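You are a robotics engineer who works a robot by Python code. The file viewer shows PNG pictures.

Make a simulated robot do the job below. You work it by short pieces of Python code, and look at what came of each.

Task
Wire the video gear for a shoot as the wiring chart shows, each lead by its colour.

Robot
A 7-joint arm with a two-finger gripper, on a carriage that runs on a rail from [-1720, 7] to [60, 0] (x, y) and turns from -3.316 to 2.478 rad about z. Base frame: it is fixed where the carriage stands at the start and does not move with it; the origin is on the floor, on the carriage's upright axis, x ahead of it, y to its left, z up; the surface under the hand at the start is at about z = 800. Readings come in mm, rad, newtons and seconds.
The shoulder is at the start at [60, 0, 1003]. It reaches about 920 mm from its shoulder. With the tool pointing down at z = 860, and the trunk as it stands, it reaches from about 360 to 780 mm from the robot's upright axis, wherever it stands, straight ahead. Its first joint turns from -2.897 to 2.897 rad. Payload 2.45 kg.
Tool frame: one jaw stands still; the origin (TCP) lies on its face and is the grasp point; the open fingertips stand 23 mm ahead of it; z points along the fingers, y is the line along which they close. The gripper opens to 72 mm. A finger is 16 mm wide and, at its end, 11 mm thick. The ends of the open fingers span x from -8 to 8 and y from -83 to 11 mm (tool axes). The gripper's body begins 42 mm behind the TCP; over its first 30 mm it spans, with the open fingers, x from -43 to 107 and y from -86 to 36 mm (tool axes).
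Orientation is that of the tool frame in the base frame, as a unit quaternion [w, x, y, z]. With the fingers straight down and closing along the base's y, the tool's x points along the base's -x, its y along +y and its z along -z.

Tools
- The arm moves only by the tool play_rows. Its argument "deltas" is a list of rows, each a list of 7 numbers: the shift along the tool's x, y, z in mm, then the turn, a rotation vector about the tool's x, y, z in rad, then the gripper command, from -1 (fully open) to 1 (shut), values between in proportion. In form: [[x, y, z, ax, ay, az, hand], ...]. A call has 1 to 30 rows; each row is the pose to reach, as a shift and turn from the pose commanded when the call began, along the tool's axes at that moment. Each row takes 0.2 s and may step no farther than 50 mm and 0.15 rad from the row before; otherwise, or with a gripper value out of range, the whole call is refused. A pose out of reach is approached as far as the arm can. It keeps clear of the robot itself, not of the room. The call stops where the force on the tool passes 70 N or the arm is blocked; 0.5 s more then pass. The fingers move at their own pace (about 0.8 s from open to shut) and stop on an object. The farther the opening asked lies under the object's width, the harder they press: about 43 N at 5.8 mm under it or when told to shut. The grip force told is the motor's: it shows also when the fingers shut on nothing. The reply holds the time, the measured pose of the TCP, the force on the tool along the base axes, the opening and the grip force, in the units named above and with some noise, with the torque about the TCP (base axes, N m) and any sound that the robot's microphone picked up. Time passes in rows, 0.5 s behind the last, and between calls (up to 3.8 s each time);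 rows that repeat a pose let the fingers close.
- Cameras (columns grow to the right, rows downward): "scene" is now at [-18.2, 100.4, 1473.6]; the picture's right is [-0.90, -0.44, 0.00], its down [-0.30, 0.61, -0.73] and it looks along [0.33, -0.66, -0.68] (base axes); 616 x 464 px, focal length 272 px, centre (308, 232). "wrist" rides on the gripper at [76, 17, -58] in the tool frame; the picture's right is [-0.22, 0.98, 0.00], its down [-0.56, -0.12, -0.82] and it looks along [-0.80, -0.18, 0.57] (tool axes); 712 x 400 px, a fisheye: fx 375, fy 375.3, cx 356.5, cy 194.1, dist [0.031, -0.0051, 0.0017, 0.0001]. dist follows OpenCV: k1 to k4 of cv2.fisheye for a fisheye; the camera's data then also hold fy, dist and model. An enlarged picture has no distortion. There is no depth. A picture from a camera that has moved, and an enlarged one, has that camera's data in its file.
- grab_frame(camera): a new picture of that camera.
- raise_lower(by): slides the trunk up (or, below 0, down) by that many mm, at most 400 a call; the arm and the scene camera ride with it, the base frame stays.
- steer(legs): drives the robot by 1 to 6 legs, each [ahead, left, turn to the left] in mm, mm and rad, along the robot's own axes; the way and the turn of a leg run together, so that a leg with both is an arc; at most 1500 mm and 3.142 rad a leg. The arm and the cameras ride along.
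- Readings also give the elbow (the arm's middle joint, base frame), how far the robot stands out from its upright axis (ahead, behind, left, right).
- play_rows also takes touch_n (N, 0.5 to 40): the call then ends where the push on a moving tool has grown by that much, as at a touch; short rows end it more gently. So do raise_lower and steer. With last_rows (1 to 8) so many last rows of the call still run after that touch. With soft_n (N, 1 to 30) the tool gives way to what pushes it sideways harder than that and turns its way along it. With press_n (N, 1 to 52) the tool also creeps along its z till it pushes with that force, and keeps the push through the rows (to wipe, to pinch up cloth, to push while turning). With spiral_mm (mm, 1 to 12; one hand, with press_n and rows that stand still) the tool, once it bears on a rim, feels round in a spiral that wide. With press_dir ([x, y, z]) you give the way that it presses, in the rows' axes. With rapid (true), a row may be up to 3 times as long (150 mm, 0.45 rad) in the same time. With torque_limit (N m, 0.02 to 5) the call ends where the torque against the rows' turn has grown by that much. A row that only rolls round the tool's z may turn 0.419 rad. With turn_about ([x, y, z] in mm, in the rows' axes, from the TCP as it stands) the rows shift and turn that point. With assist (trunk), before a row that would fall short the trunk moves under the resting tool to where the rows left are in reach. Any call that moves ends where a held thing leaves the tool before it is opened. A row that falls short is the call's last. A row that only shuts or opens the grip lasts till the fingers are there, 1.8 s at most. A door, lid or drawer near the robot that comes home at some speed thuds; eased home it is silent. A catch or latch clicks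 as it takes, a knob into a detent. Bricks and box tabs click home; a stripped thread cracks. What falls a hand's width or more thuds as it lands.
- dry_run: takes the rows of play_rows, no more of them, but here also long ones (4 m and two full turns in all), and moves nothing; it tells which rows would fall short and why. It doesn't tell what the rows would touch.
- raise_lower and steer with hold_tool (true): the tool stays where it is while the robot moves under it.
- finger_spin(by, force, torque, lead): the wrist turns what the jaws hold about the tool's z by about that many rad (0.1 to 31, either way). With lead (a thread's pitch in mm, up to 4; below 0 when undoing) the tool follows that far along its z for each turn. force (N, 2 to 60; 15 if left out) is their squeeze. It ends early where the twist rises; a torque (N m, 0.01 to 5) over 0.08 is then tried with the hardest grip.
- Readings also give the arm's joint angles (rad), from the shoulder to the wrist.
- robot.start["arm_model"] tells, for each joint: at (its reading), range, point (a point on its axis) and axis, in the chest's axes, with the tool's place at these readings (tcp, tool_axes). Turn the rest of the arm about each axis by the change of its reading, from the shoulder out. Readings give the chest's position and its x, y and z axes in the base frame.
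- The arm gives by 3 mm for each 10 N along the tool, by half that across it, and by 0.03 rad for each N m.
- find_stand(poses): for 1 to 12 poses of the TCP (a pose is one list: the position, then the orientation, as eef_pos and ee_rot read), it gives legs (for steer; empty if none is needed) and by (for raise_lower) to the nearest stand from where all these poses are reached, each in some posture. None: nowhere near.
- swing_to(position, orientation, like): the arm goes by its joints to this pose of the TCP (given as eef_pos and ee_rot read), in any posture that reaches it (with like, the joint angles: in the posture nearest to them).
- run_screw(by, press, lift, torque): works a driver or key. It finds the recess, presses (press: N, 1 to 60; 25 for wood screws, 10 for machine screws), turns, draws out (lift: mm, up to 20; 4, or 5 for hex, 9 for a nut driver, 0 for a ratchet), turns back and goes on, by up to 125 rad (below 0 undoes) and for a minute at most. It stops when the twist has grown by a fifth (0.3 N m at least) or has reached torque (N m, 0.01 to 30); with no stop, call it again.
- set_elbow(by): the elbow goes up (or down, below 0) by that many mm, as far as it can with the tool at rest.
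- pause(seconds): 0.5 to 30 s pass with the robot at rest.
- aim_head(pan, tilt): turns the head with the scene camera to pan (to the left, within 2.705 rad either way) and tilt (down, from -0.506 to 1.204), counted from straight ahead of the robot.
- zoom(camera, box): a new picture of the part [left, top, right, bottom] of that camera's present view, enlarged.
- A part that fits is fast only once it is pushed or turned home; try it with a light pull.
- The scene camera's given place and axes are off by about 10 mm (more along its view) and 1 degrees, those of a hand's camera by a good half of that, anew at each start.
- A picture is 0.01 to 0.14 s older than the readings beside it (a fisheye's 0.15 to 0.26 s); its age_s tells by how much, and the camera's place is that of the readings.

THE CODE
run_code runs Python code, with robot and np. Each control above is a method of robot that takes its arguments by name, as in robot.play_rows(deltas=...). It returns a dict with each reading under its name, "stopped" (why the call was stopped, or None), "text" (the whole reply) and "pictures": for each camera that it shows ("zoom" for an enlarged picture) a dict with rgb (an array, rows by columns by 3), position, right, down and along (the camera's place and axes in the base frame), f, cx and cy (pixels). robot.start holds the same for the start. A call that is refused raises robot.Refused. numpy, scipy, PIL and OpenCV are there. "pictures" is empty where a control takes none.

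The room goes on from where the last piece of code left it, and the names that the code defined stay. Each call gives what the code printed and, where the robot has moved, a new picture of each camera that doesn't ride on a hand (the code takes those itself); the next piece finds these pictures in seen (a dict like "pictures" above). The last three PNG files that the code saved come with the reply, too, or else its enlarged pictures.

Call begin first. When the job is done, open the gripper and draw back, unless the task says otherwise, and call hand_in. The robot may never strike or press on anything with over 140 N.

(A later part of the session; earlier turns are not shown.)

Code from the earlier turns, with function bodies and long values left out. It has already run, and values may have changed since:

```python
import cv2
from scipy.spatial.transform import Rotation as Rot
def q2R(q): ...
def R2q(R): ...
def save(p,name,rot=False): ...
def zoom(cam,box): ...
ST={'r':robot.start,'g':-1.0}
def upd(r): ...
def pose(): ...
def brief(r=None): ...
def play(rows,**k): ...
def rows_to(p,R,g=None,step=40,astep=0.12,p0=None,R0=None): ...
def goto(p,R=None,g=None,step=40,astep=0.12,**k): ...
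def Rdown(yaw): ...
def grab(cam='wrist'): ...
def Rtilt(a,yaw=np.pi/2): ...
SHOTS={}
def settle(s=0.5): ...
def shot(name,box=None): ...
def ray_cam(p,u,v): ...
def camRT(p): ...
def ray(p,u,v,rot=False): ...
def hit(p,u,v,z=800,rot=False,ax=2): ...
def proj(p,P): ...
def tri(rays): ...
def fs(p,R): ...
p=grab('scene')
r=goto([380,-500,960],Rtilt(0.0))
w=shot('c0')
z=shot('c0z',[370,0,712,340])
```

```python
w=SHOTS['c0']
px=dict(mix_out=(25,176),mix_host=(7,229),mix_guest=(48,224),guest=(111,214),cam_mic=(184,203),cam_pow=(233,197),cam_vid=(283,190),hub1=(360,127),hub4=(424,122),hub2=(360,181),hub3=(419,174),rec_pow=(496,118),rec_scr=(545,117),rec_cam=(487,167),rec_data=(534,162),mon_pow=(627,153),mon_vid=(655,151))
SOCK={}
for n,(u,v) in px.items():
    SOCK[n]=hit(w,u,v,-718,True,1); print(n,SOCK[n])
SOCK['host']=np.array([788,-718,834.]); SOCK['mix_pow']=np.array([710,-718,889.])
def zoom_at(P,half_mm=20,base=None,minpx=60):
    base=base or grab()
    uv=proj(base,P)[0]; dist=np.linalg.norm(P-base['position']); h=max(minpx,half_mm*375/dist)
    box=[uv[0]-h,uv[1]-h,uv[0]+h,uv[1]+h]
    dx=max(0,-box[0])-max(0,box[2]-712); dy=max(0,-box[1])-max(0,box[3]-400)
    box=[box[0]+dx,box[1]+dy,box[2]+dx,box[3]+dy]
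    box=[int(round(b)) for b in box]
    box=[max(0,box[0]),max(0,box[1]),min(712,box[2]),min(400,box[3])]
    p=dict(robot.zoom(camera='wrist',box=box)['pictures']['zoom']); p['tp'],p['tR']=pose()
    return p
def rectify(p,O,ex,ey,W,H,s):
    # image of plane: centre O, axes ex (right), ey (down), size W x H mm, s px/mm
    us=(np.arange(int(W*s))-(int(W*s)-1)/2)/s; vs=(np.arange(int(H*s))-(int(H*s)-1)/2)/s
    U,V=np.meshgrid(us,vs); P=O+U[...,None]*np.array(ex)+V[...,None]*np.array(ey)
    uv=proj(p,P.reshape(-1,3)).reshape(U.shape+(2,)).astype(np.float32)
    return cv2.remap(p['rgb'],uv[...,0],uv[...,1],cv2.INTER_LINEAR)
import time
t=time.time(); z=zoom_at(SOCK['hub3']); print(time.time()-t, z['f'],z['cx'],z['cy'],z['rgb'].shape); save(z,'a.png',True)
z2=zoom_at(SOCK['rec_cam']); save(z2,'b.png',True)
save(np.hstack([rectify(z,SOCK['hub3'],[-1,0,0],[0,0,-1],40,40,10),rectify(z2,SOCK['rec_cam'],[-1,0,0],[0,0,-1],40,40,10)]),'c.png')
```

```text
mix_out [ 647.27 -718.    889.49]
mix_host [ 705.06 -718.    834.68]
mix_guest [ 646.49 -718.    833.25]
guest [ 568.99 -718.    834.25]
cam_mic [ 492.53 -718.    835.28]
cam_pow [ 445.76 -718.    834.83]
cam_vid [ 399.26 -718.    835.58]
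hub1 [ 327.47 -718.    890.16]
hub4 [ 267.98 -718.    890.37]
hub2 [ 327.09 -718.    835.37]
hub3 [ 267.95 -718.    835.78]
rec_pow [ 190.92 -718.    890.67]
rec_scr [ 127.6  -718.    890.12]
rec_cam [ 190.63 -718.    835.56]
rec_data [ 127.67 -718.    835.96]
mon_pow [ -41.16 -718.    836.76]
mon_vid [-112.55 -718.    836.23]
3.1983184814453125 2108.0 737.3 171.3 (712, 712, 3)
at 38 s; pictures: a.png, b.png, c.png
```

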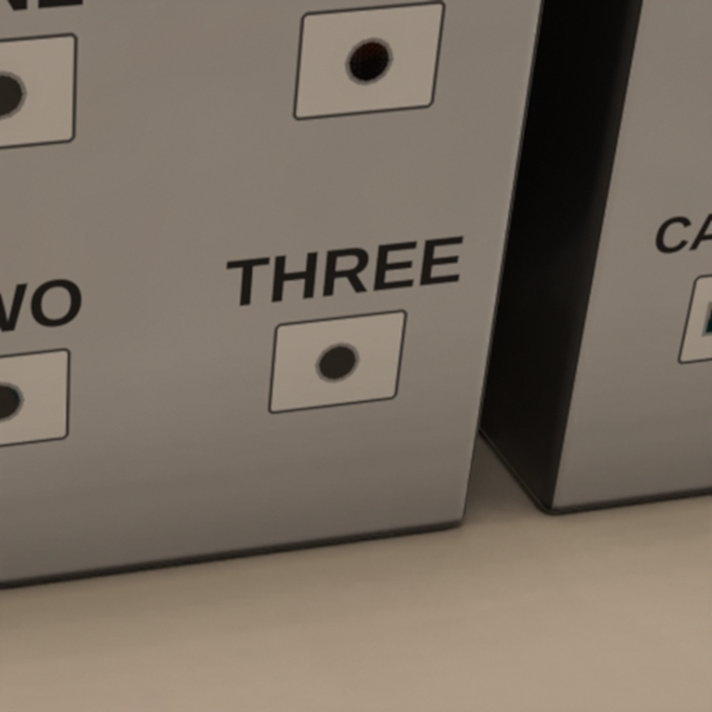

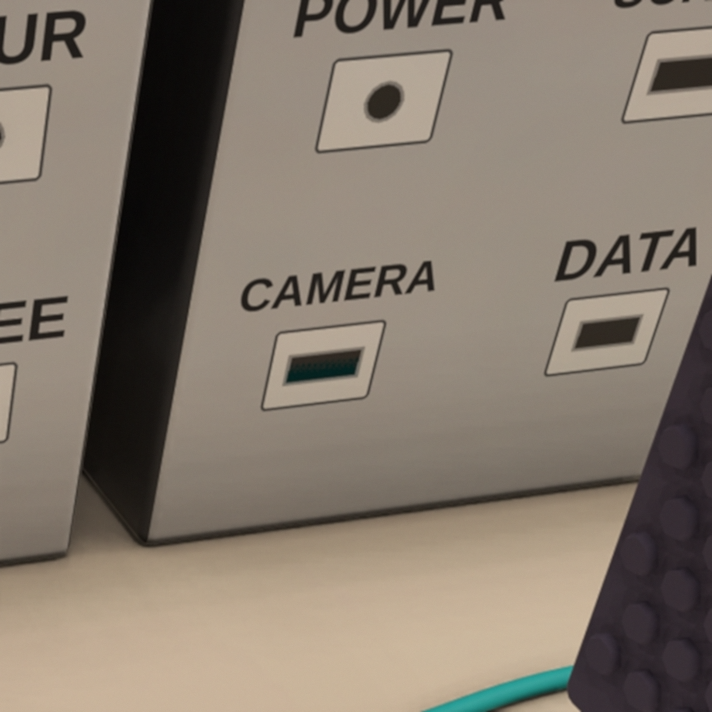

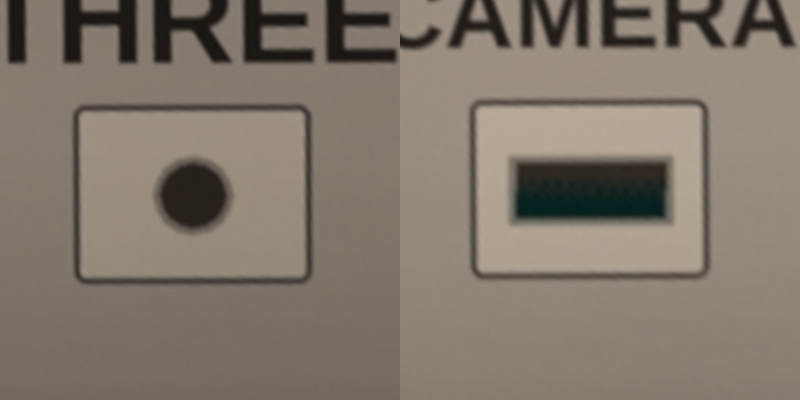

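```python
import datetime; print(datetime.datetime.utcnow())
from scipy import ndimage as ndi
def find_spot(p,P,rad=9,s=8):
    uv=proj(p,[P+np.array([a,0,b]) for a in(-12,12) for b in (-10,10)])
    h,w=p['rgb'].shape[:2]
    if uv.min()<2 or uv[:,0].max()>w-3 or uv[:,1].max()>h-3: return None
    im=rectify(p,P,[-1,0,0],[0,0,-1],44,44,s); g=im.astype(float).mean(2); n=g.shape[0]; c=(n-1)/2
    hi=np.percentile(g[n//4:3*n//4,n//4:3*n//4],80)
    if hi<70: return None
    m=g<hi*0.5
    m=ndi.binary_opening(m,np.ones((int(s*2.2),)*2))
    m=ndi.binary_dilation(m,iterations=8)&(g<hi*0.5)
    lab,k=ndi.label(m); best=None
    for i in range(1,k+1):
        mm=lab==i; A=mm.sum()/s/s; cy,cx=ndi.center_of_mass(mm); d=np.hypot(cx-c,cy-c)/s
        if A<8 or A>130 or d>rad: continue
        ring=ndi.binary_dilation(mm,iterations=int(3*s))&~ndi.binary_dilation(mm,iterations=int(1.2*s))
        if (g[ring]<hi*0.75).mean()>0.03: continue
        if best is None or d<best[0]: best=(d,cx,cy,A)
    if best is None: return None
    Q=P+np.array([-(best[1]-c)/s,0,-(best[2]-c)/s])
    return Q,best[3]
OBS=[]
def collect(tag,boxes=((0,0,356,356),(356,0,712,356))):
    out=[]
    for b in boxes:
        p=shot(tag+str(b[0]),b)
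        c,R=camRT(p)
        for n,P in SOCK.items():
            if (P-c)@R[:,2]<30: continue
            f=find_spot(p,P)
            if f is None: continue
            d=R.T@(f[0]-c); d/=np.linalg.norm(d)
            OBS.append((tag,n,c,R,d)); out.append((n,np.round(f[0]-P,1)[[0,2]].tolist()))
    print(tag,out)
collect('c0')
poses=[([330,-560,930],0.2,90),([330,-520,980],-0.1,60),([330,-520,960],0.1,125),([470,-560,930],0.25,100),([200,-560,930],0.25,80),([250,-540,950],0.2,135),([450,-500,960],0.1,45),([330,-600,900],0.3,90)]
for i,(p,a,yaw) in enumerate(poses):
    r=goto(p,Rtilt(a,np.radians(yaw))); settle(); collect('k%d_'%i)
brief(); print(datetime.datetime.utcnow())
```

```text
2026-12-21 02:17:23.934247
c0 [('hub4', [0.8, 0.1]), ('hub3', [0.5, 0.2]), ('rec_pow', [0.7, 0.0]), ('rec_scr', [0.6, 0.8]), ('rec_cam', [0.5, 0.6]), ('rec_data', [-0.1, 0.3]), ('mix_out', [0.3, -0.2]), ('mix_host', [1.3, 0.2]), ('mix_guest', [1.1, 1.8]), ('guest', [0.1, 1.0]), ('cam_mic', [0.8, 0.1]), ('cam_pow', [0.3, 0.7])]
k0_ [('hub4', [0.3, 2.3]), ('hub3', [0.1, 3.0]), ('rec_pow', [0.9, 2.1]), ('rec_cam', [0.9, 3.2]), ('mon_pow', [3.8, 2.2]), ('mon_vid', [5.8, 2.8]), ('guest', [-3.9, 4.3]), ('cam_mic', [-2.1, 3.3]), ('cam_pow', [-2.0, 3.8]), ('cam_vid', [-2.2, 3.1])]
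k1_ [('rec_scr', [-2.0, 0.2]), ('cam_mic', [-1.4, 1.9]), ('cam_pow', [-1.9, 2.2]), ('cam_vid', [-2.6, 1.2]), ('hub1', [-1.9, 0.8]), ('hub4', [-1.6, 0.4]), ('hub2', [-1.5, 1.1]), ('hub3', [-1.7, 0.4])]
k2_ [('hub1', [1.3, 1.9]), ('hub4', [1.4, 1.9]), ('hub2', [1.3, 2.2]), ('hub3', [1.1, 2.0]), ('rec_pow', [1.1, 1.9]), ('rec_scr', [0.7, 2.6]), ('rec_cam', [1.0, 2.4]), ('rec_data', [0.3, 2.1]), ('mix_out', [0.5, 1.3]), ('guest', [0.4, 2.6]), ('cam_mic', [1.4, 1.8])]
k3_ [('cam_pow', [2.6, 3.3]), ('cam_vid', [2.1, 2.7]), ('hub1', [3.6, 2.2]), ('hub3', [3.8, 2.7]), ('rec_pow', [4.5, 2.1]), ('rec_scr', [4.6, 2.8]), ('rec_cam', [4.3, 3.1]), ('rec_data', [3.9, 2.7]), ('mix_out', [0.8, 1.9]), ('mix_host', [1.1, 3.0]), ('mix_guest', [1.5, 4.6]), ('guest', [1.3, 3.7]), ('host', [-4.6, 3.6]), ('mix_pow', [-4.0, 2.3])]
k4_ [('mon_pow', [2.2, 2.5]), ('cam_vid', [-5.6, 3.2]), ('hub1', [-3.8, 2.4]), ('hub4', [-2.8, 2.4]), ('hub2', [-3.6, 3.5]), ('hub3', [-3.0, 3.1]), ('rec_pow', [-1.9, 2.2])]
k5_ [('hub1', [2.5, 2.6]), ('hub4', [2.8, 2.7]), ('hub2', [2.4, 3.1]), ('hub3', [2.5, 3.0]), ('rec_scr', [2.9, 3.6]), ('rec_cam', [2.8, 3.5]), ('rec_data', [2.4, 3.2]), ('cam_mic', [1.9, 2.5]), ('cam_pow', [1.6, 3.2])]
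k6_ [('cam_mic', [-2.7, 0.7]), ('cam_pow', [-3.3, 1.0]), ('cam_vid', [-4.2, 0.1]), ('hub1', [-3.7, -0.3]), ('hub4', [-3.7, -0.7]), ('hub2', [-3.5, 0.0]), ('hub3', [-3.9, -0.7])]
k7_ [('hub4', [1.9, 2.1]), ('hub3', [1.7, 3.2]), ('rec_pow', [2.9, 2.0]), ('rec_cam', [2.9, 3.5]), ('mon_pow', [5.9, 2.2]), ('mon_vid', [7.6, 2.8]), ('guest', [-5.2, 4.7]), ('cam_mic', [-2.5, 3.7]), ('cam_pow', [-1.9, 4.2]), ('cam_vid', [-1.6, 3.4])]
t 57.5 pos [331.0, -601.2, 898.9] q [0.104, 0.7, 0.699, -0.105] F [1.2, 0.2, -0.5] M [0.05, -0.01, 0.03] w 72.1 0.1 stop None
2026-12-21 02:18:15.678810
at 57 s; pictures: scene, 141_zoom.png, 144_zoom.png, 145_zoom.png
```

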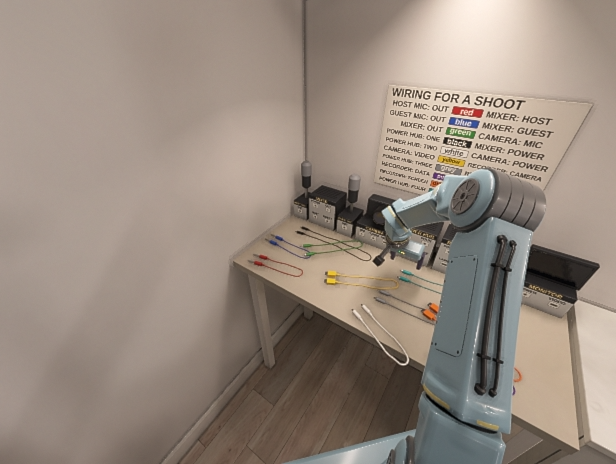

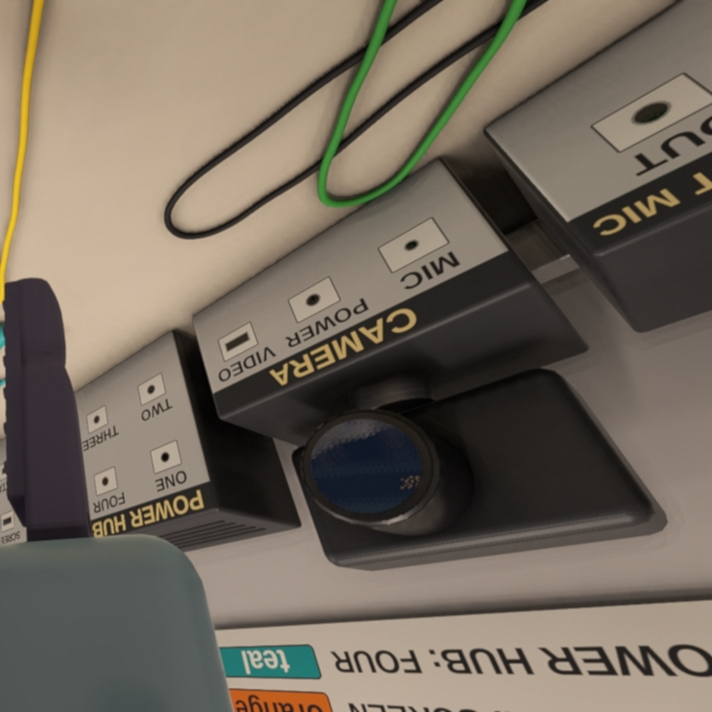

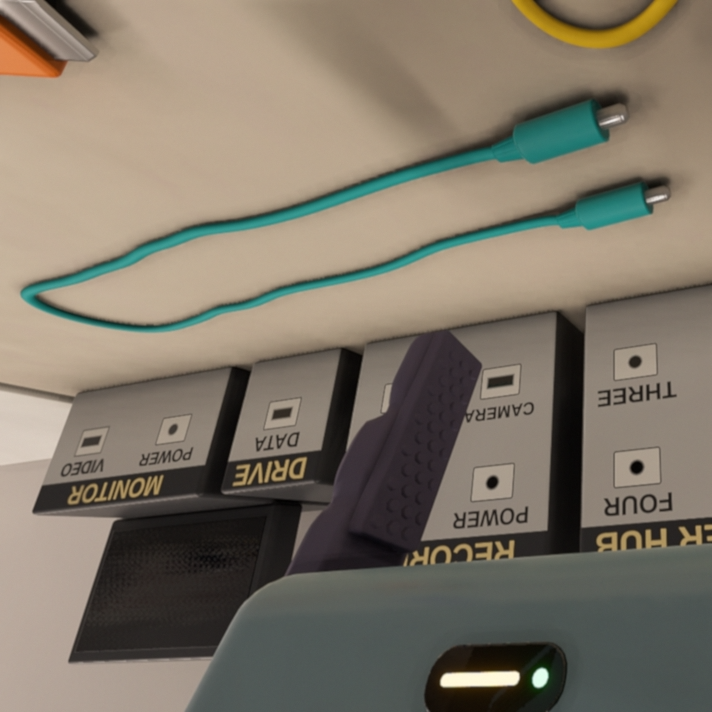

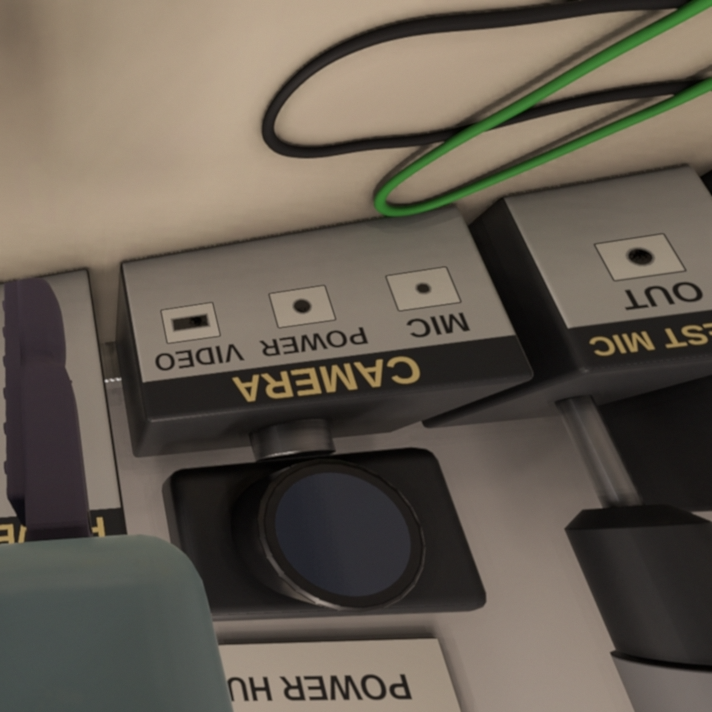

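```python
from scipy.optimize import least_squares
def bundle(OBS,verbose=True):
    names=[n for n in SOCK if sum(o[1]==n for o in OBS)>=2]
    obs=[o for o in OBS if o[1] in names]
    def res(x):
        dR=Rot.from_rotvec(x[3:6]*1e-3).as_matrix(); out=[]
        for tag,n,c,R,d in obs:
            i=names.index(n); P=x[6+3*i:9+3*i]
            X=(R@dR).T@(P-(c+R@x[:3])); e=X/np.linalg.norm(X)-d
            out.append(e*1000)
        return np.concatenate(out)
    x0=np.concatenate([np.zeros(6)]+[SOCK[n] for n in names])
    s=least_squares(res,x0,loss='soft_l1',f_scale=1.0)
    r=res(s.x).reshape(-1,3); J=s.jac; cov=np.linalg.inv(J.T@J)*(r**2).sum()/(2*len(r)-len(x0))
    sd=np.sqrt(np.diag(cov))
    print('cam',s.x[:6],'sd',sd[:6],'rms mrad',np.sqrt((r**2).sum(1).mean()))
    if verbose:
        for i,n in enumerate(names): print(n,s.x[6+3*i:9+3*i],sd[6+3*i:9+3*i],sum(o[1]==n for o in obs))
        for t in sorted(set(o[0] for o in obs)):
            m=np.array([o[0]==t for o in obs]); print(t,r[m].mean(0),r[m].std(0))
    return s.x[:6],{n:s.x[6+3*i:9+3*i] for i,n in enumerate(names)}
CAL,SP=bundle(OBS)
```

```text
cam [-1.66  3.62 -8.6  -4.06  6.1  -0.14] sd [0.7  1.84 0.74 1.82 1.64 1.12] rms mrad 1.851158554993463
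mix_out [ 652.11 -716.34  897.59] [2.22 2.65 1.94] 3
mix_host [ 707.3  -711.79  845.02] [10.51 10.54  5.64] 2
mix_guest [ 649.08 -712.5   844.8 ] [5.99 7.78 4.15] 2
guest [ 572.86 -717.73  842.5 ] [1.06 1.31 1.97] 5
cam_mic [ 494.87 -716.13  843.75] [0.77 1.04 1.95] 7
cam_pow [ 447.52 -716.61  843.55] [0.65 1.16 1.91] 7
cam_vid [ 399.72 -716.96  843.38] [0.59 0.97 1.86] 6
hub1 [ 328.12 -717.1   898.46] [0.62 0.77 1.81] 6
hub4 [ 268.12 -717.45  898.45] [0.61 0.88 1.79] 8
hub2 [ 327.77 -716.73  843.86] [0.7  0.97 1.92] 5
hub3 [ 267.98 -717.48  843.39] [0.6  0.8  1.78] 9
rec_pow [ 189.63 -718.13  898.33] [0.91 1.14 1.77] 6
rec_scr [ 125.73 -718.37  898.46] [0.8  1.15 1.82] 5
rec_cam [ 189.93 -717.63  843.54] [0.76 0.89 1.83] 6
rec_data [ 125.72 -717.99  843.45] [0.87 1.2  1.91] 4
mon_pow [ -41.82 -717.41  844.23] [2.98 2.23 2.08] 3
mon_vid [-111.08 -717.04  844.46] [11.17  5.61  3.43] 2
c0 [-0.9   0.99 -0.13] [0.5  0.58 0.52]
k0_ [ 1.1  -0.73 -0.2 ] [0.81 0.26 0.53]
k1_ [-1.48 -2.22  0.66] [0.51 1.08 0.37]
k2_ [ 1.7  -0.16  1.18] [1.09 0.6  0.94]
k3_ [-0.12  0.49 -0.06] [0.44 0.34 0.17]
k4_ [0.09 0.81 0.03] [0.46 0.58 0.19]
k5_ [-1.03 -1.72 -0.24] [0.57 0.48 0.35]
k6_ [ 1.54  0.4  -0.71] [0.4  0.46 0.32]
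k7_ [-0.01  0.38 -0.06] [0.36 0.36 0.19]
at 57 s; pictures: none, as the robot has not moved
```

```python
SOCK0=dict(SOCK)
SOCK0['drive']=np.array([40,-718,835.5])
def Rplug(b,phi=0,side=-1,az=-90):
    b,phi,az=np.radians([b,phi,az])
    a=np.array([np.cos(az),np.sin(az),0]); l=np.array([-a[1],a[0],0]) # left of a (+x for a=-y)
    n=np.sin(phi)*l+np.cos(phi)*np.array([0,0,-1.])
    z=np.cos(b)*a+np.sin(b)*n; x=side*(-np.sin(b)*a+np.cos(b)*n)
    return np.stack([x,np.cross(z,x),z],1)
def corr(p):
    c,R=camRT(p); q=dict(p); q['raw']=(c,R); R2=R@Rot.from_rotvec(CAL[3:]*1e-3).as_matrix()
    q['position']=c+R@CAL[:3]; q['right'],q['down'],q['along']=R2.T
    return q
for n in SP: SOCK[n]=SP[n].copy()
SOCK['host']=np.array([790,-716,843.5]); SOCK['mix_pow']=np.array([710,-716,898.5]); SOCK['mix_host']=np.array([710,-716,843.5]); SOCK['mix_guest']=np.array([652,-716,843.5]); SOCK['drive']=np.array([40,-718,843.5])
def collect(tag,boxes=((0,0,356,356),(356,0,712,356))):
    out=[]
    for b in boxes:
        p=corr(shot(tag+str(b[0]),b))
        c,R=camRT(p)
        for n,P in SOCK.items():
            if (P-c)@R[:,2]<30: continue
            f=find_spot(p,P)
            if f is None: continue
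            d=R.T@(f[0]-c); d/=np.linalg.norm(d)
            OBS.append((tag,n,*p['raw'],d)); out.append((n,np.round(f[0]-P,1)[[0,2]].tolist()))
    print(tag,out)
poses=[([330,-570,950],80,35,-90),([480,-570,960],75,55,-90),([620,-570,960],70,55,-90),([680,-560,970],70,60,-70),([400,-560,960],80,20,-90),([200,-560,960],80,-35,-90),([60,-560,960],80,-45,-90),([0,-570,930],80,0,-90)]
for i,(p,b,phi,az) in enumerate(poses):
    R=Rplug(b,phi,1,az); d=robot.dry_run(deltas=rows_to(p,R)[-1:])['text']
    if 'every row' not in d: print(i,d); continue
    r=goto(p,R); settle(); collect('m%d_'%i); print(ST['r']['joint angles'])
CAL,SP=bundle(OBS)
```

```text
m0_ [('hub4', [-2.0, -0.2]), ('hub2', [-1.9, -0.3]), ('hub3', [-2.0, -0.1]), ('rec_cam', [-1.8, 0.0]), ('mix_out', [-1.9, -0.4]), ('mix_host', [-0.7, -1.1]), ('mix_guest', [-2.6, -0.9]), ('guest', [-1.4, -0.6]), ('cam_mic', [-1.9, -0.6]), ('cam_pow', [-2.1, -0.4]), ('mix_pow', [-0.4, -1.3])]
[1.201, 0.869, 1.023, 1.798, -0.588, 0.494, 0.578]
m1_ [('guest', [-2.9, 1.6]), ('cam_mic', [-2.0, 1.5]), ('cam_pow', [-2.2, 1.6]), ('cam_vid', [-2.2, 1.6]), ('mix_out', [-3.2, 1.8]), ('mix_host', [-2.3, 1.5]), ('mix_guest', [-3.6, 1.6]), ('host', [-3.3, 1.3]), ('mix_pow', [-2.1, 0.9])]
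[0.962, 0.988, 1.023, 1.716, -0.428, 0.079, 0.789]
m2_ [('mix_host', [-1.5, -0.3]), ('mix_guest', [-2.9, -0.2]), ('guest', [-3.3, -0.1]), ('cam_mic', [-1.5, -0.2]), ('host', [-2.5, -0.5]), ('mix_pow', [-1.4, -0.9])]
[0.496, 0.97, 0.696, 1.419, -0.265, -0.005, 0.925]
m3_ [('mix_out', [-3.8, 1.0]), ('mix_host', [-2.8, 1.1]), ('mix_guest', [-3.8, 1.1]), ('host', [-4.1, 1.2]), ('mix_pow', [-2.7, 0.3])]
[0.564, 1.278, 1.18, 1.119, -0.552, 0.442, 0.475]
m4_ [('hub1', [-1.4, 1.0]), ('hub4', [-1.6, 1.1]), ('hub2', [-1.1, 0.8]), ('hub3', [-1.6, 1.0]), ('mon_pow', [-1.9, 1.2]), ('drive', [0.4, 1.2]), ('mix_out', [-0.5, 1.2]), ('mix_host', [1.0, 0.4]), ('mix_guest', [-0.9, 0.6]), ('guest', [-0.4, 0.6]), ('cam_mic', [-0.4, 0.7]), ('host', [0.9, 0.2]), ('mix_pow', [1.1, 0.3])]
[0.831, 0.756, 0.764, 1.644, -0.675, 0.71, 0.7]
m5_ [('mon_pow', [0.9, -0.4]), ('mon_vid', [0.9, -0.2]), ('drive', [3.6, -0.2]), ('cam_vid', [0.7, -0.3]), ('hub1', [0.6, -0.4]), ('hub4', [0.8, -0.3]), ('hub2', [0.7, -0.4]), ('hub3', [0.8, -0.3]), ('rec_pow', [1.3, -0.3]), ('rec_cam', [0.9, -0.3])]
[0.572, 0.641, 0.246, 1.723, -1.26, 1.307, 0.562]
m6_ [('rec_pow', [2.8, -2.7]), ('rec_scr', [2.1, -2.8]), ('rec_cam', [2.3, -3.3]), ('rec_data', [2.0, -3.2]), ('mon_pow', [0.4, -3.3]), ('drive', [4.0, -3.1])]
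[0.702, 0.609, 0.11, 1.868, -1.443, 1.175, 0.597]
m7_ [('mon_vid', [-1.8, -0.9]), ('hub3', [-0.2, -1.4]), ('rec_pow', [0.7, -1.2]), ('rec_scr', [0.4, -1.2]), ('rec_cam', [-0.2, -1.3]), ('rec_data', [-0.0, -1.3]), ('drive', [2.4, -1.1])]
[1.408, 0.658, 0.586, 1.801, -0.731, 0.764, 0.058]
cam [-2.65  1.14 -7.43 -4.26  6.02  2.87] sd [0.48 0.67 0.32 1.65 1.37 0.56] rms mrad 2.2375832301485192
mix_out [ 650.32 -715.97  896.25] [0.63 1.   0.65] 7
mix_host [ 710.03 -716.06  841.57] [1.07 1.33 1.08] 7
mix_guest [ 650.75 -716.32  841.3 ] [0.78 1.15 0.99] 7
guest [ 571.74 -717.6   840.61] [0.51 0.81 0.63] 9
cam_mic [ 494.78 -717.41  840.82] [0.52 0.85 0.66] 11
cam_pow [ 446.82 -717.21  840.95] [0.46 1.1  0.71] 9
cam_vid [ 399.   -717.64  840.88] [0.38 0.92 0.66] 8
hub1 [ 326.97 -717.15  896.09] [0.41 0.92 0.61] 8
hub4 [ 267.01 -716.89  895.94] [0.39 0.95 0.55] 11
hub2 [ 326.81 -716.65  841.37] [0.42 0.95 0.76] 8
hub3 [ 266.92 -717.62  840.53] [0.39 0.68 0.51] 13
rec_pow [ 188.95 -717.53  895.48] [0.41 0.66 0.45] 9
rec_scr [ 125.03 -717.57  895.21] [0.4  0.67 0.49] 7
rec_cam [ 188.99 -717.54  840.34] [0.43 0.66 0.52] 10
rec_data [ 124.96 -717.61  839.92] [0.46 0.79 0.61] 6
mon_pow [ -43.2  -717.27  840.66] [1.77 1.49 1.11] 6
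mon_vid [-114.24 -717.82  840.2 ] [1.01 1.19 0.83] 4
host [ 788.02 -715.16  842.59] [1.94 1.95 1.47] 5
mix_pow [ 709.76 -715.94  896.19] [1.15 1.36 0.87] 6
drive [  41.52 -716.81  840.64] [0.53 0.98 0.67] 4
c0 [-0.44  1.79  0.07] [0.36 0.55 0.44]
k0_ [ 0.93 -0.51 -0.22] [0.65 0.43 0.49]
k1_ [-1.52 -0.86  0.93] [0.74 0.44 0.52]
k2_ [1.81 0.25 1.1 ] [0.8  0.57 1.11]
k3_ [-0.16  1.8  -0.2 ] [0.42 0.77 0.31]
k4_ [-0.46 -0.07  0.24] [0.27 0.78 0.37]
k5_ [-1.34 -2.23 -0.46] [0.65 0.84 0.57]
k6_ [ 2.29  1.02 -1.13] [0.64 0.52 0.63]
k7_ [-0.38  0.39 -0.28] [0.75 0.69 0.27]
m0_ [ 1.13  0.87 -0.18] [0.35 0.41 0.36]
m1_ [-3.4  -1.53 -0.55] [0.6  0.31 0.36]
m2_ [0.75 1.03 0.38] [0.45 0.54 0.16]
m3_ [-0.02 -1.18  0.07] [0.25 0.62 0.17]
m4_ [-0.66 -0.75  0.85] [1.12 0.59 0.5 ]
m5_ [ 1.52 -2.48 -0.85] [0.66 0.61 0.31]
m6_ [-1.82  0.72  1.29] [0.64 0.9  0.59]
m7_ [ 0.39  0.23 -0.27] [0.18 0.46 0.16]
at 74 s; pictures: scene, 181_zoom.png, 185_zoom.png, 186_zoom.png
```

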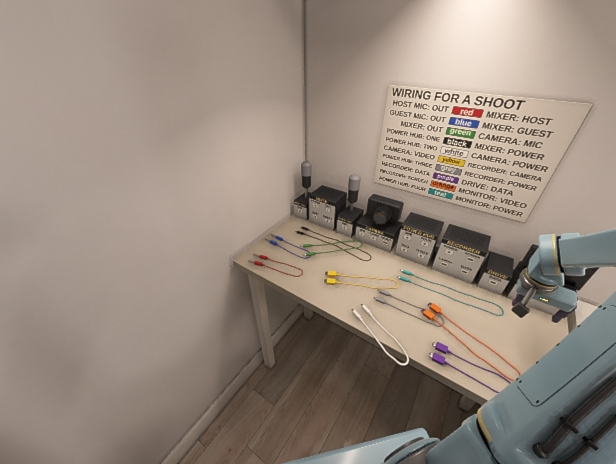

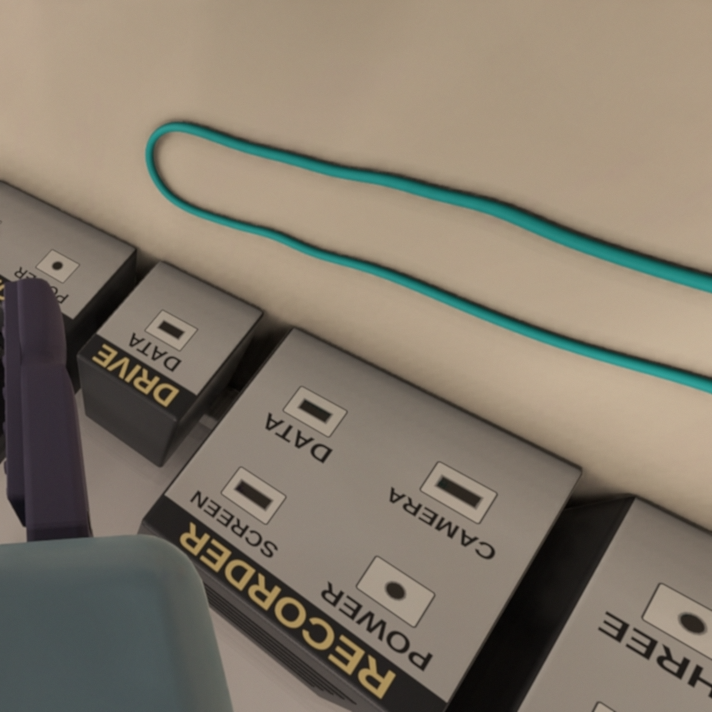

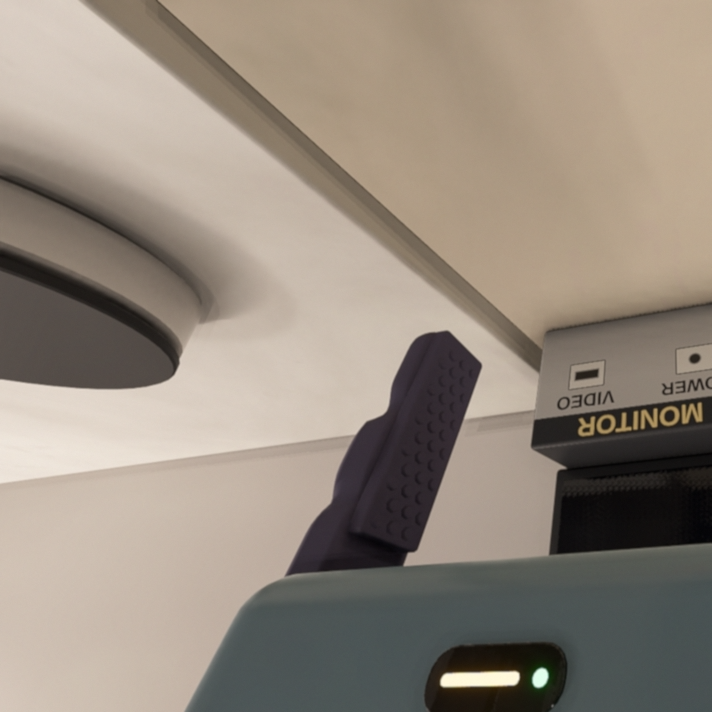

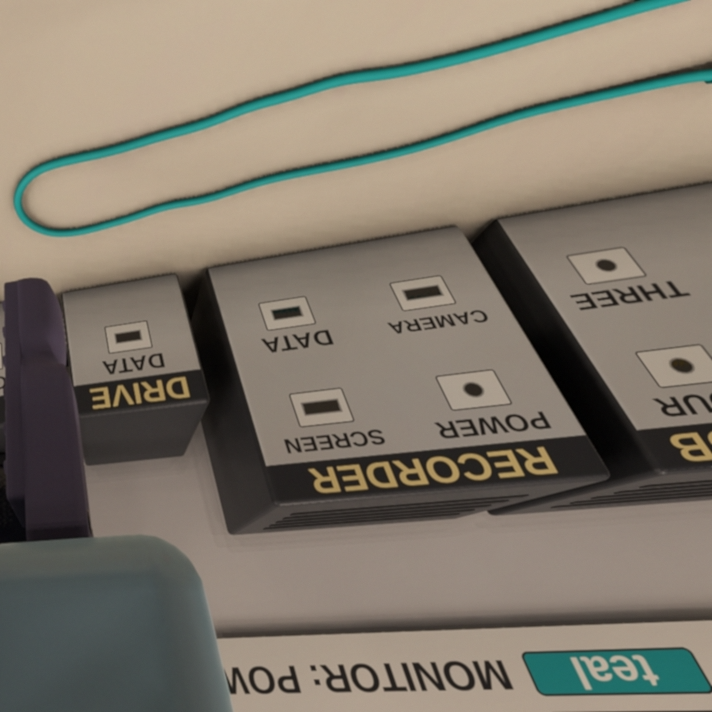

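```python
for n in SP:
    SOCK[n]=SP[n].copy()
    SOCK[n][1]=-717.2; SOCK[n][2]=840.6 if SP[n][2]<870 else 895.6
SOCK['host'][0]=789
def shot(name,box=None):
    r=robot.grab_frame(camera='wrist') if box is None else robot.zoom(camera='wrist',box=[int(b) for b in box])
    p=corr(dict(r['pictures']['wrist' if box is None else 'zoom']))
    p['tp'],p['tR']=pose(); SHOTS[name]=p
    return p
AM=robot.start['arm_model']; QA=np.array(AM['at']); QR=np.array(AM['range']); PT=np.array(AM['point']); AX=np.array(AM['axis']); AX/=np.linalg.norm(AX,axis=1)[:,None]
def rotm(a,t):
    K=np.array([[0,-a[2],a[1]],[a[2],0,-a[0]],[-a[1],a[0],0]]); return np.eye(3)+np.sin(t)*K+(1-np.cos(t))*K@K
def chest():
    r=ST['r']; return np.array(r['chest position'],float), np.array(r['chest axes'],float).T
def fk(q,ch=None,full=False):
    c,Rc=ch or chest(); R=Rc.copy(); t=c.copy(); pts=[]; axs=[]
    for i in range(7):
        pts.append(R@PT[i]+t); axs.append(R@AX[i])
        Ri=rotm(AX[i],q[i]-QA[i]); t=t+R@(PT[i]-Ri@PT[i]); R=R@Ri
    p=R@np.array(AM['tcp'])+t; Rt=R@np.array(AM['tool_axes']).T
    return (p,Rt,np.array(pts),np.array(axs)) if full else (p,Rt)
q=ST['r']['joint angles']; p,R=fk(q); print(p,pose()[0],Rot.from_matrix(R.T@pose()[1]).as_rotvec()*1000)
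def ik(p,R,q0,ch=None,iters=80,pref=None,marg=0.05):
    q=np.array(q0,float)
    for it in range(iters):
        pc,Rc,pts,axs=fk(q,ch,True)
        e=np.concatenate([(np.array(p)-pc)/300,Rot.from_matrix(R@Rc.T).as_rotvec()])
        if np.linalg.norm(e)<2e-4: break
        J=np.vstack([np.cross(axs,pc-pts).T/300,axs.T])
        dq=J.T@np.linalg.solve(J@J.T+1e-4*np.eye(6),e)
        m=np.abs(dq).max(); dq*=min(1,0.25/m)
        q=np.clip(q+dq,QR[:,0]+marg,QR[:,1]-marg)
    return q,np.linalg.norm(e[:3])*300,np.linalg.norm(e[3:])
def ikall(p,R,ch=None,n=30,seed=0):
    rng=np.random.default_rng(seed); out=[]
    for i in range(n):
        q0=np.array([rng.uniform(-.5,1.8),rng.uniform(0.3,1.2),rng.uniform(-.7,.7),rng.uniform(.6,1.9),rng.uniform(-2.8,2.8),rng.uniform(-2,2),rng.uniform(-2.8,2.8)])
        q,e1,e2=ik(p,R,q0,ch)
        if e1<0.5 and e2<0.01: out.append(q)
    return out
for nm,(P,R) in dict(rec=([125,-680,855],Rplug(45)),cam=([447,-680,855],Rplug(45)),mix=([710,-675,855],Rplug(40,50)),pickp=([110,-425,825],Rplug(45,0,-1,0)),pickr=([730,-425,825],Rplug(45,0,-1,0))).items():
    S=ikall(P,R,n=16); S.sort(key=lambda q:(np.sign(q[5]),abs(q[2])))
    print(nm)
    for s in (1,-1):
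        for q in [q for q in S if np.sign(q[5])==s][:3]: print('  ',q, fk(q,full=True)[2][3])
```

```text
[  -2.1  -568.95  930.52] [  -1.8 -568.7  930.7] [1.34 0.27 0.65]
rec
   [ 0.89  0.83  0.2   1.83 -2.81  0.38 -0.57] [  78.32 -366.12 1247.92]
   [ 0.6   0.83 -0.21  1.83  2.81  0.35  0.29] [ 155.86 -362.31 1247.54]
   [ 0.6   0.83 -0.21  1.83  2.81  0.35  0.29] [ 155.86 -362.31 1247.54]
   [ 0.69  0.82 -0.08  1.83  0.06 -0.34 -2.95] [ 131.88 -363.59 1250.13]
   [ 0.68  0.82 -0.09  1.83  0.05 -0.34 -2.94] [ 133.05 -363.5  1250.09]
   [ 0.81  0.82  0.09  1.83  0.36 -0.35  2.95] [  97.99 -365.25 1250.01]
cam
   [ 0.21  1.    0.02  1.36 -1.52  0.5  -1.45] [ 301.31 -343.36 1188.22]
   [ 0.17  1.   -0.06  1.36 -1.44  0.45 -1.46] [ 311.88 -336.16 1188.01]
   [ 0.27  1.01  0.13  1.36 -1.63  0.57 -1.45] [ 286.08 -353.69 1187.04]
   [ 0.35  1.02  0.27  1.36  1.74 -0.67  2.01] [ 267.27 -366.33 1183.2 ]
   [ 0.37  1.02  0.31  1.36  1.72 -0.69  2.02] [ 261.84 -369.98 1181.56]
   [-0.08  1.07 -0.52  1.36  2.81 -0.19  1.16] [ 374.23 -293.02 1168.84]
mix
   [ 0.03  1.42  0.19  0.59 -1.78  0.32 -0.61] [ 386.11 -330.96 1027.86]
   [ 0.05  1.42  0.25  0.59 -1.82  0.34 -0.62] [ 383.68 -333.41 1027.14]
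   [-0.11  1.43 -0.37  0.59 -0.96  0.12 -0.8 ] [ 411.36 -303.9  1024.55]
   [-0.03  1.41 -0.04  0.59  1.72 -0.24  2.67] [ 396.86 -319.81 1029.01]
   [-0.14  1.44 -0.52  0.59  2.81 -0.09  1.96] [ 417.52 -296.75 1020.15]
   [ 0.19  1.51  0.91  0.59  1.11 -0.57  2.54] [ 356.24 -358.79 1002.78]
pickp
   [ 0.91  0.79 -0.24  2.21  0.9   1.17 -0.19] [  56.76 -352.22 1262.58]
   [ 0.61  0.89 -0.62  2.21  0.9   1.52 -0.4 ] [ 140.33 -374.41 1234.11]
   [1.68 0.95 0.75 2.21 0.25 0.51 0.78] [-149.56 -282.6  1216.19]
   [ 1.35  0.8   0.32  2.21 -2.   -0.77 -2.57] [ -55.47 -317.08 1259.27]
   [ 0.76  0.82 -0.42  2.21 -1.49 -1.32 -2.69] [  95.69 -362.98 1252.91]
   [ 1.46  0.83  0.46  2.21 -2.15 -0.67 -2.48] [ -85.33 -306.72 1250.21]
pickr
   [-0.2   1.09 -0.15  1.28  1.31  0.63  1.13] [ 413.68 -251.51 1156.22]
   [0.07 1.11 0.35 1.28 0.79 0.31 1.5 ] [ 363.8  -315.83 1148.51]
   [0.13 1.14 0.47 1.28 0.49 0.25 1.75] [ 351.78 -330.61 1141.06]
   [-0.02  1.09  0.18  1.28 -1.89 -0.41 -1.64] [ 380.89 -294.28 1155.3 ]
   [-0.27  1.1  -0.28  1.28 -1.39 -0.72 -1.67] [ 426.5  -234.19 1152.14]
   [ 0.07  1.12  0.36  1.28 -2.2  -0.31 -1.48] [ 363.52 -316.14 1148.41]
at 74 s; pictures: none, as the robot has not moved
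```

```python
def swing(p,R,like=None):
    k={} if like is None else dict(like=[float(x) for x in like])
    r=upd(robot.swing_to(position=[float(x) for x in p],orientation=R2q(R),**k))
    if r['stopped']: print('STOP',r['stopped'])
    return r
def Q(): return np.array(ST['r']['joint angles'])
r=goto([380,-500,1010],Rplug(75,0,1)); print(Q())
P=[420,-520,960]; R=Rplug(45)
q,e1,e2=ik(P,R,[0.21,1,0.02,1.36,-1.52,0.5,-1.45]); print(q,e1,e2)
q0=Q()
for s in np.linspace(0,1,6): print(fk(q0+(q-q0)*s)[0])
r=swing(P,R,q); print(r['text'])
settle(); w=shot('t0'); save(w,'a.png')
```

```text
[ 0.61  0.52  0.57  1.75 -0.87  0.96  0.81]
[ 0.01  0.56 -0.06  1.93 -1.68  0.54 -1.15] 0.015227429545062909 4.757712028934968e-05
[ 378.21 -500.36 1009.76]
[ 379.29 -512.42  992.45]
[ 384.72 -521.15  980.31]
[ 394.13 -525.66  971.76]
[ 406.43 -525.35  965.36]
[ 420.   -519.98  960.  ]
time_s: 79.8
eef_pos: [420.0, -518.4, 959.0]
ee_rot: [0.271, 0.654, -0.653, 0.27]
ft_force: [-0.1, -0.4, 0.6]
moment: [-0.02, 0.03, 0.0]
gripper_width: 72.1
gripper_force: 0.2
joint angles: [-0.003, 0.564, -0.08, 1.939, -1.681, 0.531, -1.141]
elbow: [276.3, -218.1, 1326.4]
trunk travel left (down, up): [-485.0, 105.0]
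robot x, y, heading: [55.6, 0.5, -0.778]
stands out: [696.0, 1511.0, 235.0, 1472.0]
chest position: [57.0, 0.2, 1002.4]
chest axes: [[0.7152, -0.699, 0.0001], [0.699, 0.7152, 0.0], [-0.0001, 0.0001, 1.0]]
head pan, tilt: [-0.202, 0.649]
at 80 s; pictures: scene, a.png
```

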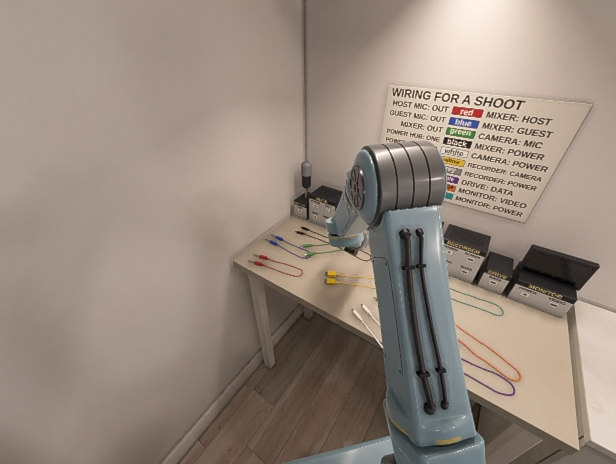

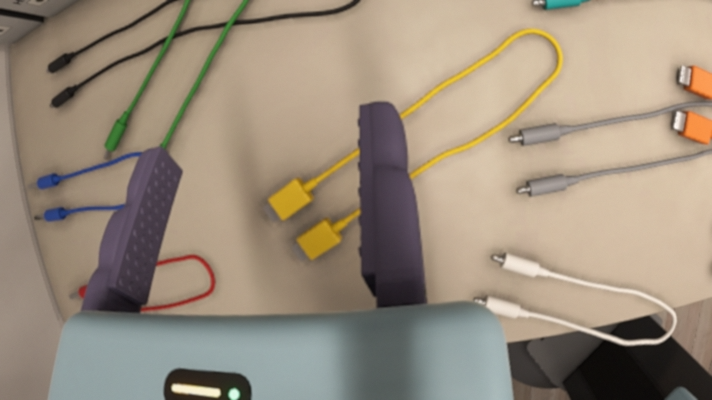

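```python
z=shot('t0a',[240,150,360,280]); save(z,'a.png')
z=shot('t0b',[490,100,610,220]); save(z,'b.png')
z=shot('t0c',[70,100,430,330]); save(z,'c.png')
```

```text
at 80 s; pictures: a.png, b.png, c.png
```

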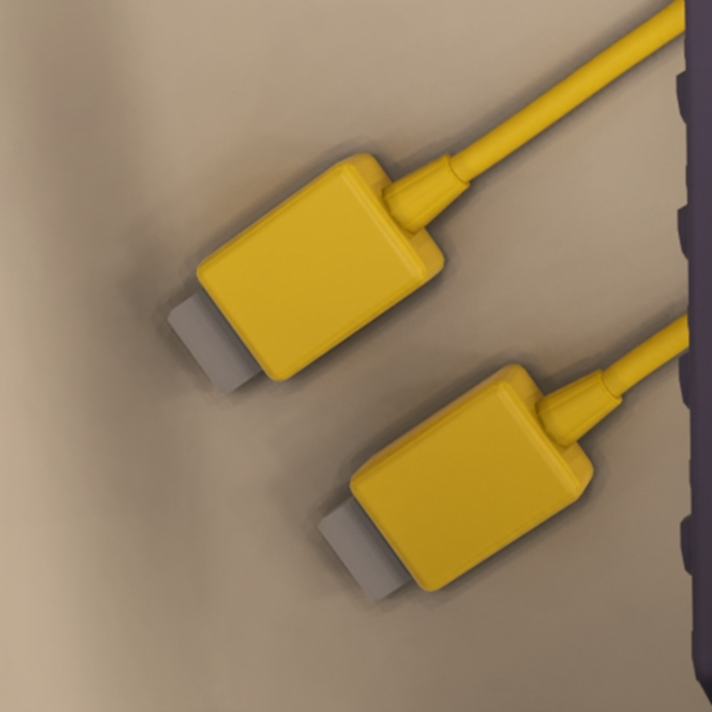

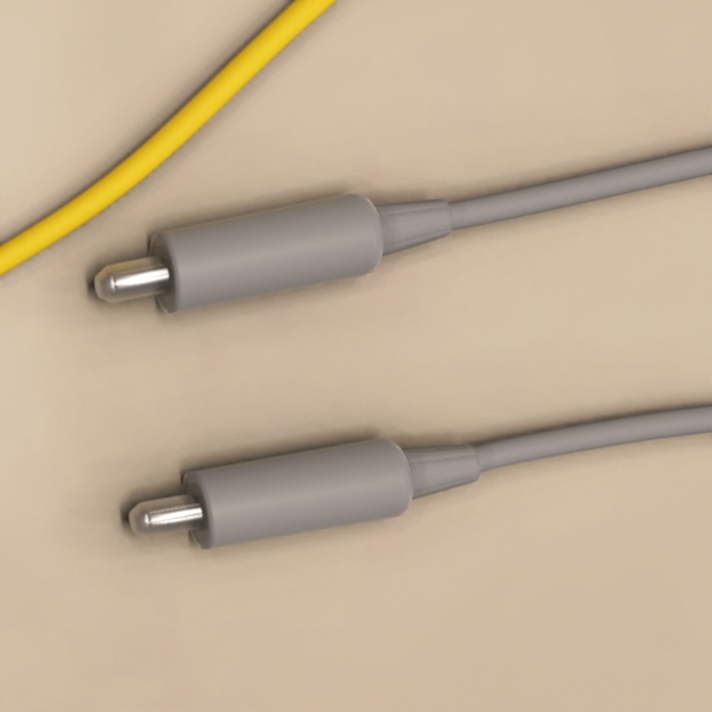

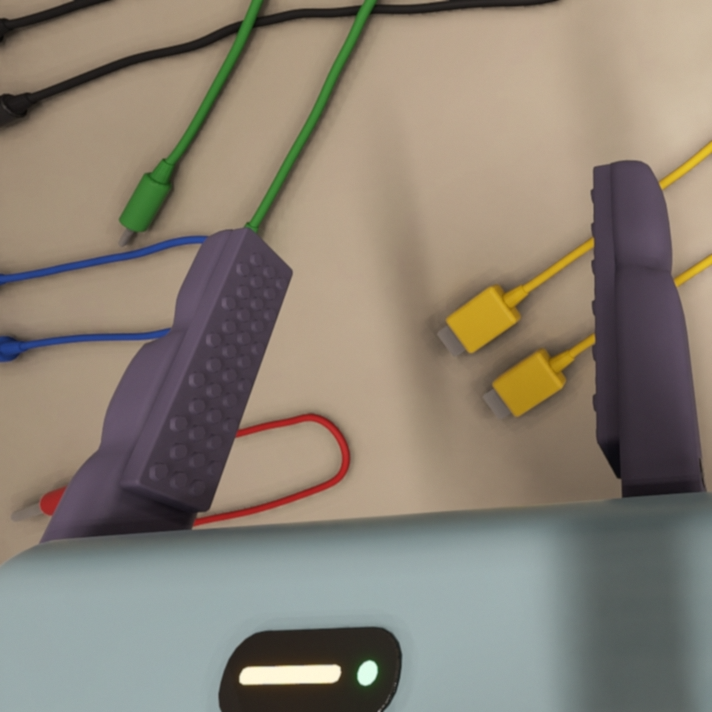

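```python
z=SHOTS['t0c']; tp,tR=z['tp'],z['tR']
def t2b(p,X): return p['tp']+np.atleast_2d(X)@p['tR'].T
def tool_hit(p,u,v,ax,val):
    c,d=ray(p,u,v); c=p['tR'].T@(c-p['tp']); d=p['tR'].T@d
    return c+d*(val-c[ax])/d[ax]
print('cam in tool',tR.T@(z['position']-tp))
print(proj(z,t2b(z,[[8,0,23],[-8,0,23],[8,-72,23],[-8,-72,23]])))
for uv in [(246,229),(292,272),(210,511),(135,487)]: print(uv,tool_hit(z,*uv,1,-72.1))
for uv in [(594,168),(597,440),(620,478)]: print(uv,tool_hit(z,*uv,0,8))
# touch table with vertical-ish tool at 45 deg, as it will be used
r=goto([470,-570,850],Rplug(45),g=0.3); brief()
def down(dz,touch=3,step=2,**k):
    p,R=pose(); rows=rows_to(p+np.array([0,0,-dz]),R,step=step)
    return play(rows[:30],touch_n=touch,**k)
r=down(15,3,5); brief()
r=down(20,3,1); print(r['text'])
r=settle(1); brief()
p,R=pose(); print('corner',p+R@np.array([-8,0,23]))
```

```text
cam in tool [ 83.68  16.05 -62.49]
[[588.95 172.94]
 [605.33 229.53]
 [252.8  230.8 ]
 [299.02 276.88]]
(246, 229) [  9.55 -72.1   22.12]
(292, 272) [ -5.68 -72.1   22.63]
(210, 511) [ -6.27 -72.1  -30.83]
(135, 487) [  9.4  -72.1  -31.61]
(594, 168) [ 8.    0.99 24.1 ]
(597, 440) [  8.     0.76 -30.32]
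(620, 478) [  8.     3.75 -35.87]
t 81.6 pos [466.5, -570.3, 849.8] q [-0.271, -0.652, 0.655, -0.27] F [0.2, 0.9, 0.7] M [-0.04, 0.0, -0.02] w 25.5 0.1 stop None
t 82.5 pos [469.1, -572.4, 835.3] q [-0.27, -0.653, 0.654, -0.27] F [-0.7, 0.4, 1.0] M [0.01, 0.01, 0.01] w 25.5 0.1 stop None
time_s: 86.5
eef_pos: [469.9, -571.1, 820.8]
ee_rot: [0.27, 0.653, -0.653, 0.271]
ft_force: [0.2, 0.7, 1.2]
moment: [-0.01, -0.01, -0.01]
gripper_width: 25.5
gripper_force: 0.1
joint angles: [-0.01, 0.939, -0.096, 1.682, -1.878, 0.52, -0.873]
elbow: [353.0, -286.7, 1212.2]
joints allow a turn about the tool's z of: [4.887, -3.665]
trunk travel left (down, up): [-486.0, 104.0]
robot x, y, heading: [55.6, 0.5, -0.778]
stands out: [740.0, 1511.0, 235.0, 1471.0]
chest position: [57.1, 0.2, 1002.3]
chest axes: [[0.7152, -0.6989, 0.0], [0.6989, 0.7152, 0.0], [0.0, 0.0, 1.0]]
head pan, tilt: [-0.202, 0.649]
stopped in row 17: the force on the tool changed by as much as was asked; the commanded pose now lies on the row's line, as far along as the tool got
t 87.5 pos [469.9, -571.1, 820.8] q [-0.27, -0.653, 0.654, -0.27] F [0.6, -0.4, 0.0] M [0.01, -0.01, -0.04] w 25.5 0.1 stop None
corner [ 469.9  -581.67  798.86]
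at 87 s; pictures: scene
```

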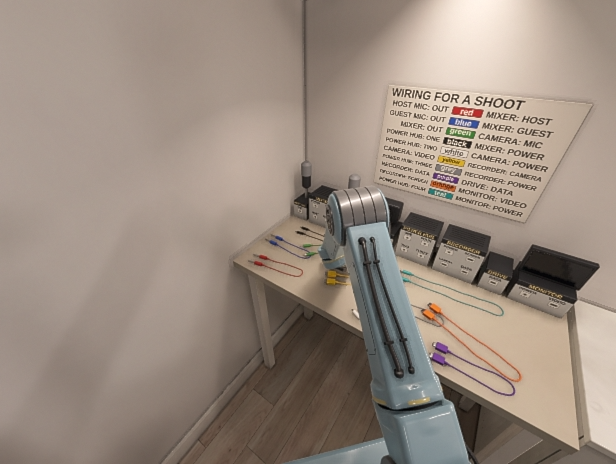

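```python
r=goto([470,-560,900],Rplug(45)); 
def gcmd(w): return float(np.clip(1-2*w/72.1,-1,1))
def grip(w,n=1):
    g=gcmd(w); return play([[0,0,0,0,0,0,g]]*n)
ims=[]
for wd,box in [(72.1,[115,120,215,220]),(40,[195,95,295,195]),(12,[300,80,420,200])]:
    r=grip(wd); settle(); print(ST['r']['gripper_width'])
    z=shot('f%d'%wd,box); z['w']=ST['r']['gripper_width']
    print(proj(z,t2b(z,[[8,-z['w'],23],[-8,-z['w'],23],[8,0,23]])))
    save(z,'f%d.png'%wd)
```

```text
71.7
[[ 360.98  223.9 ]
 [ 520.02  382.46]
 [1504.18   24.41]]
39.6
[[ 324.37  259.91]
 [ 463.34  463.8 ]
 [1101.01  124.32]]
11.4
[[121.73 199.27]
 [202.61 401.08]
 [334.24 162.16]]
at 92 s; pictures: scene, f72.png, f40.png, f12.png
```

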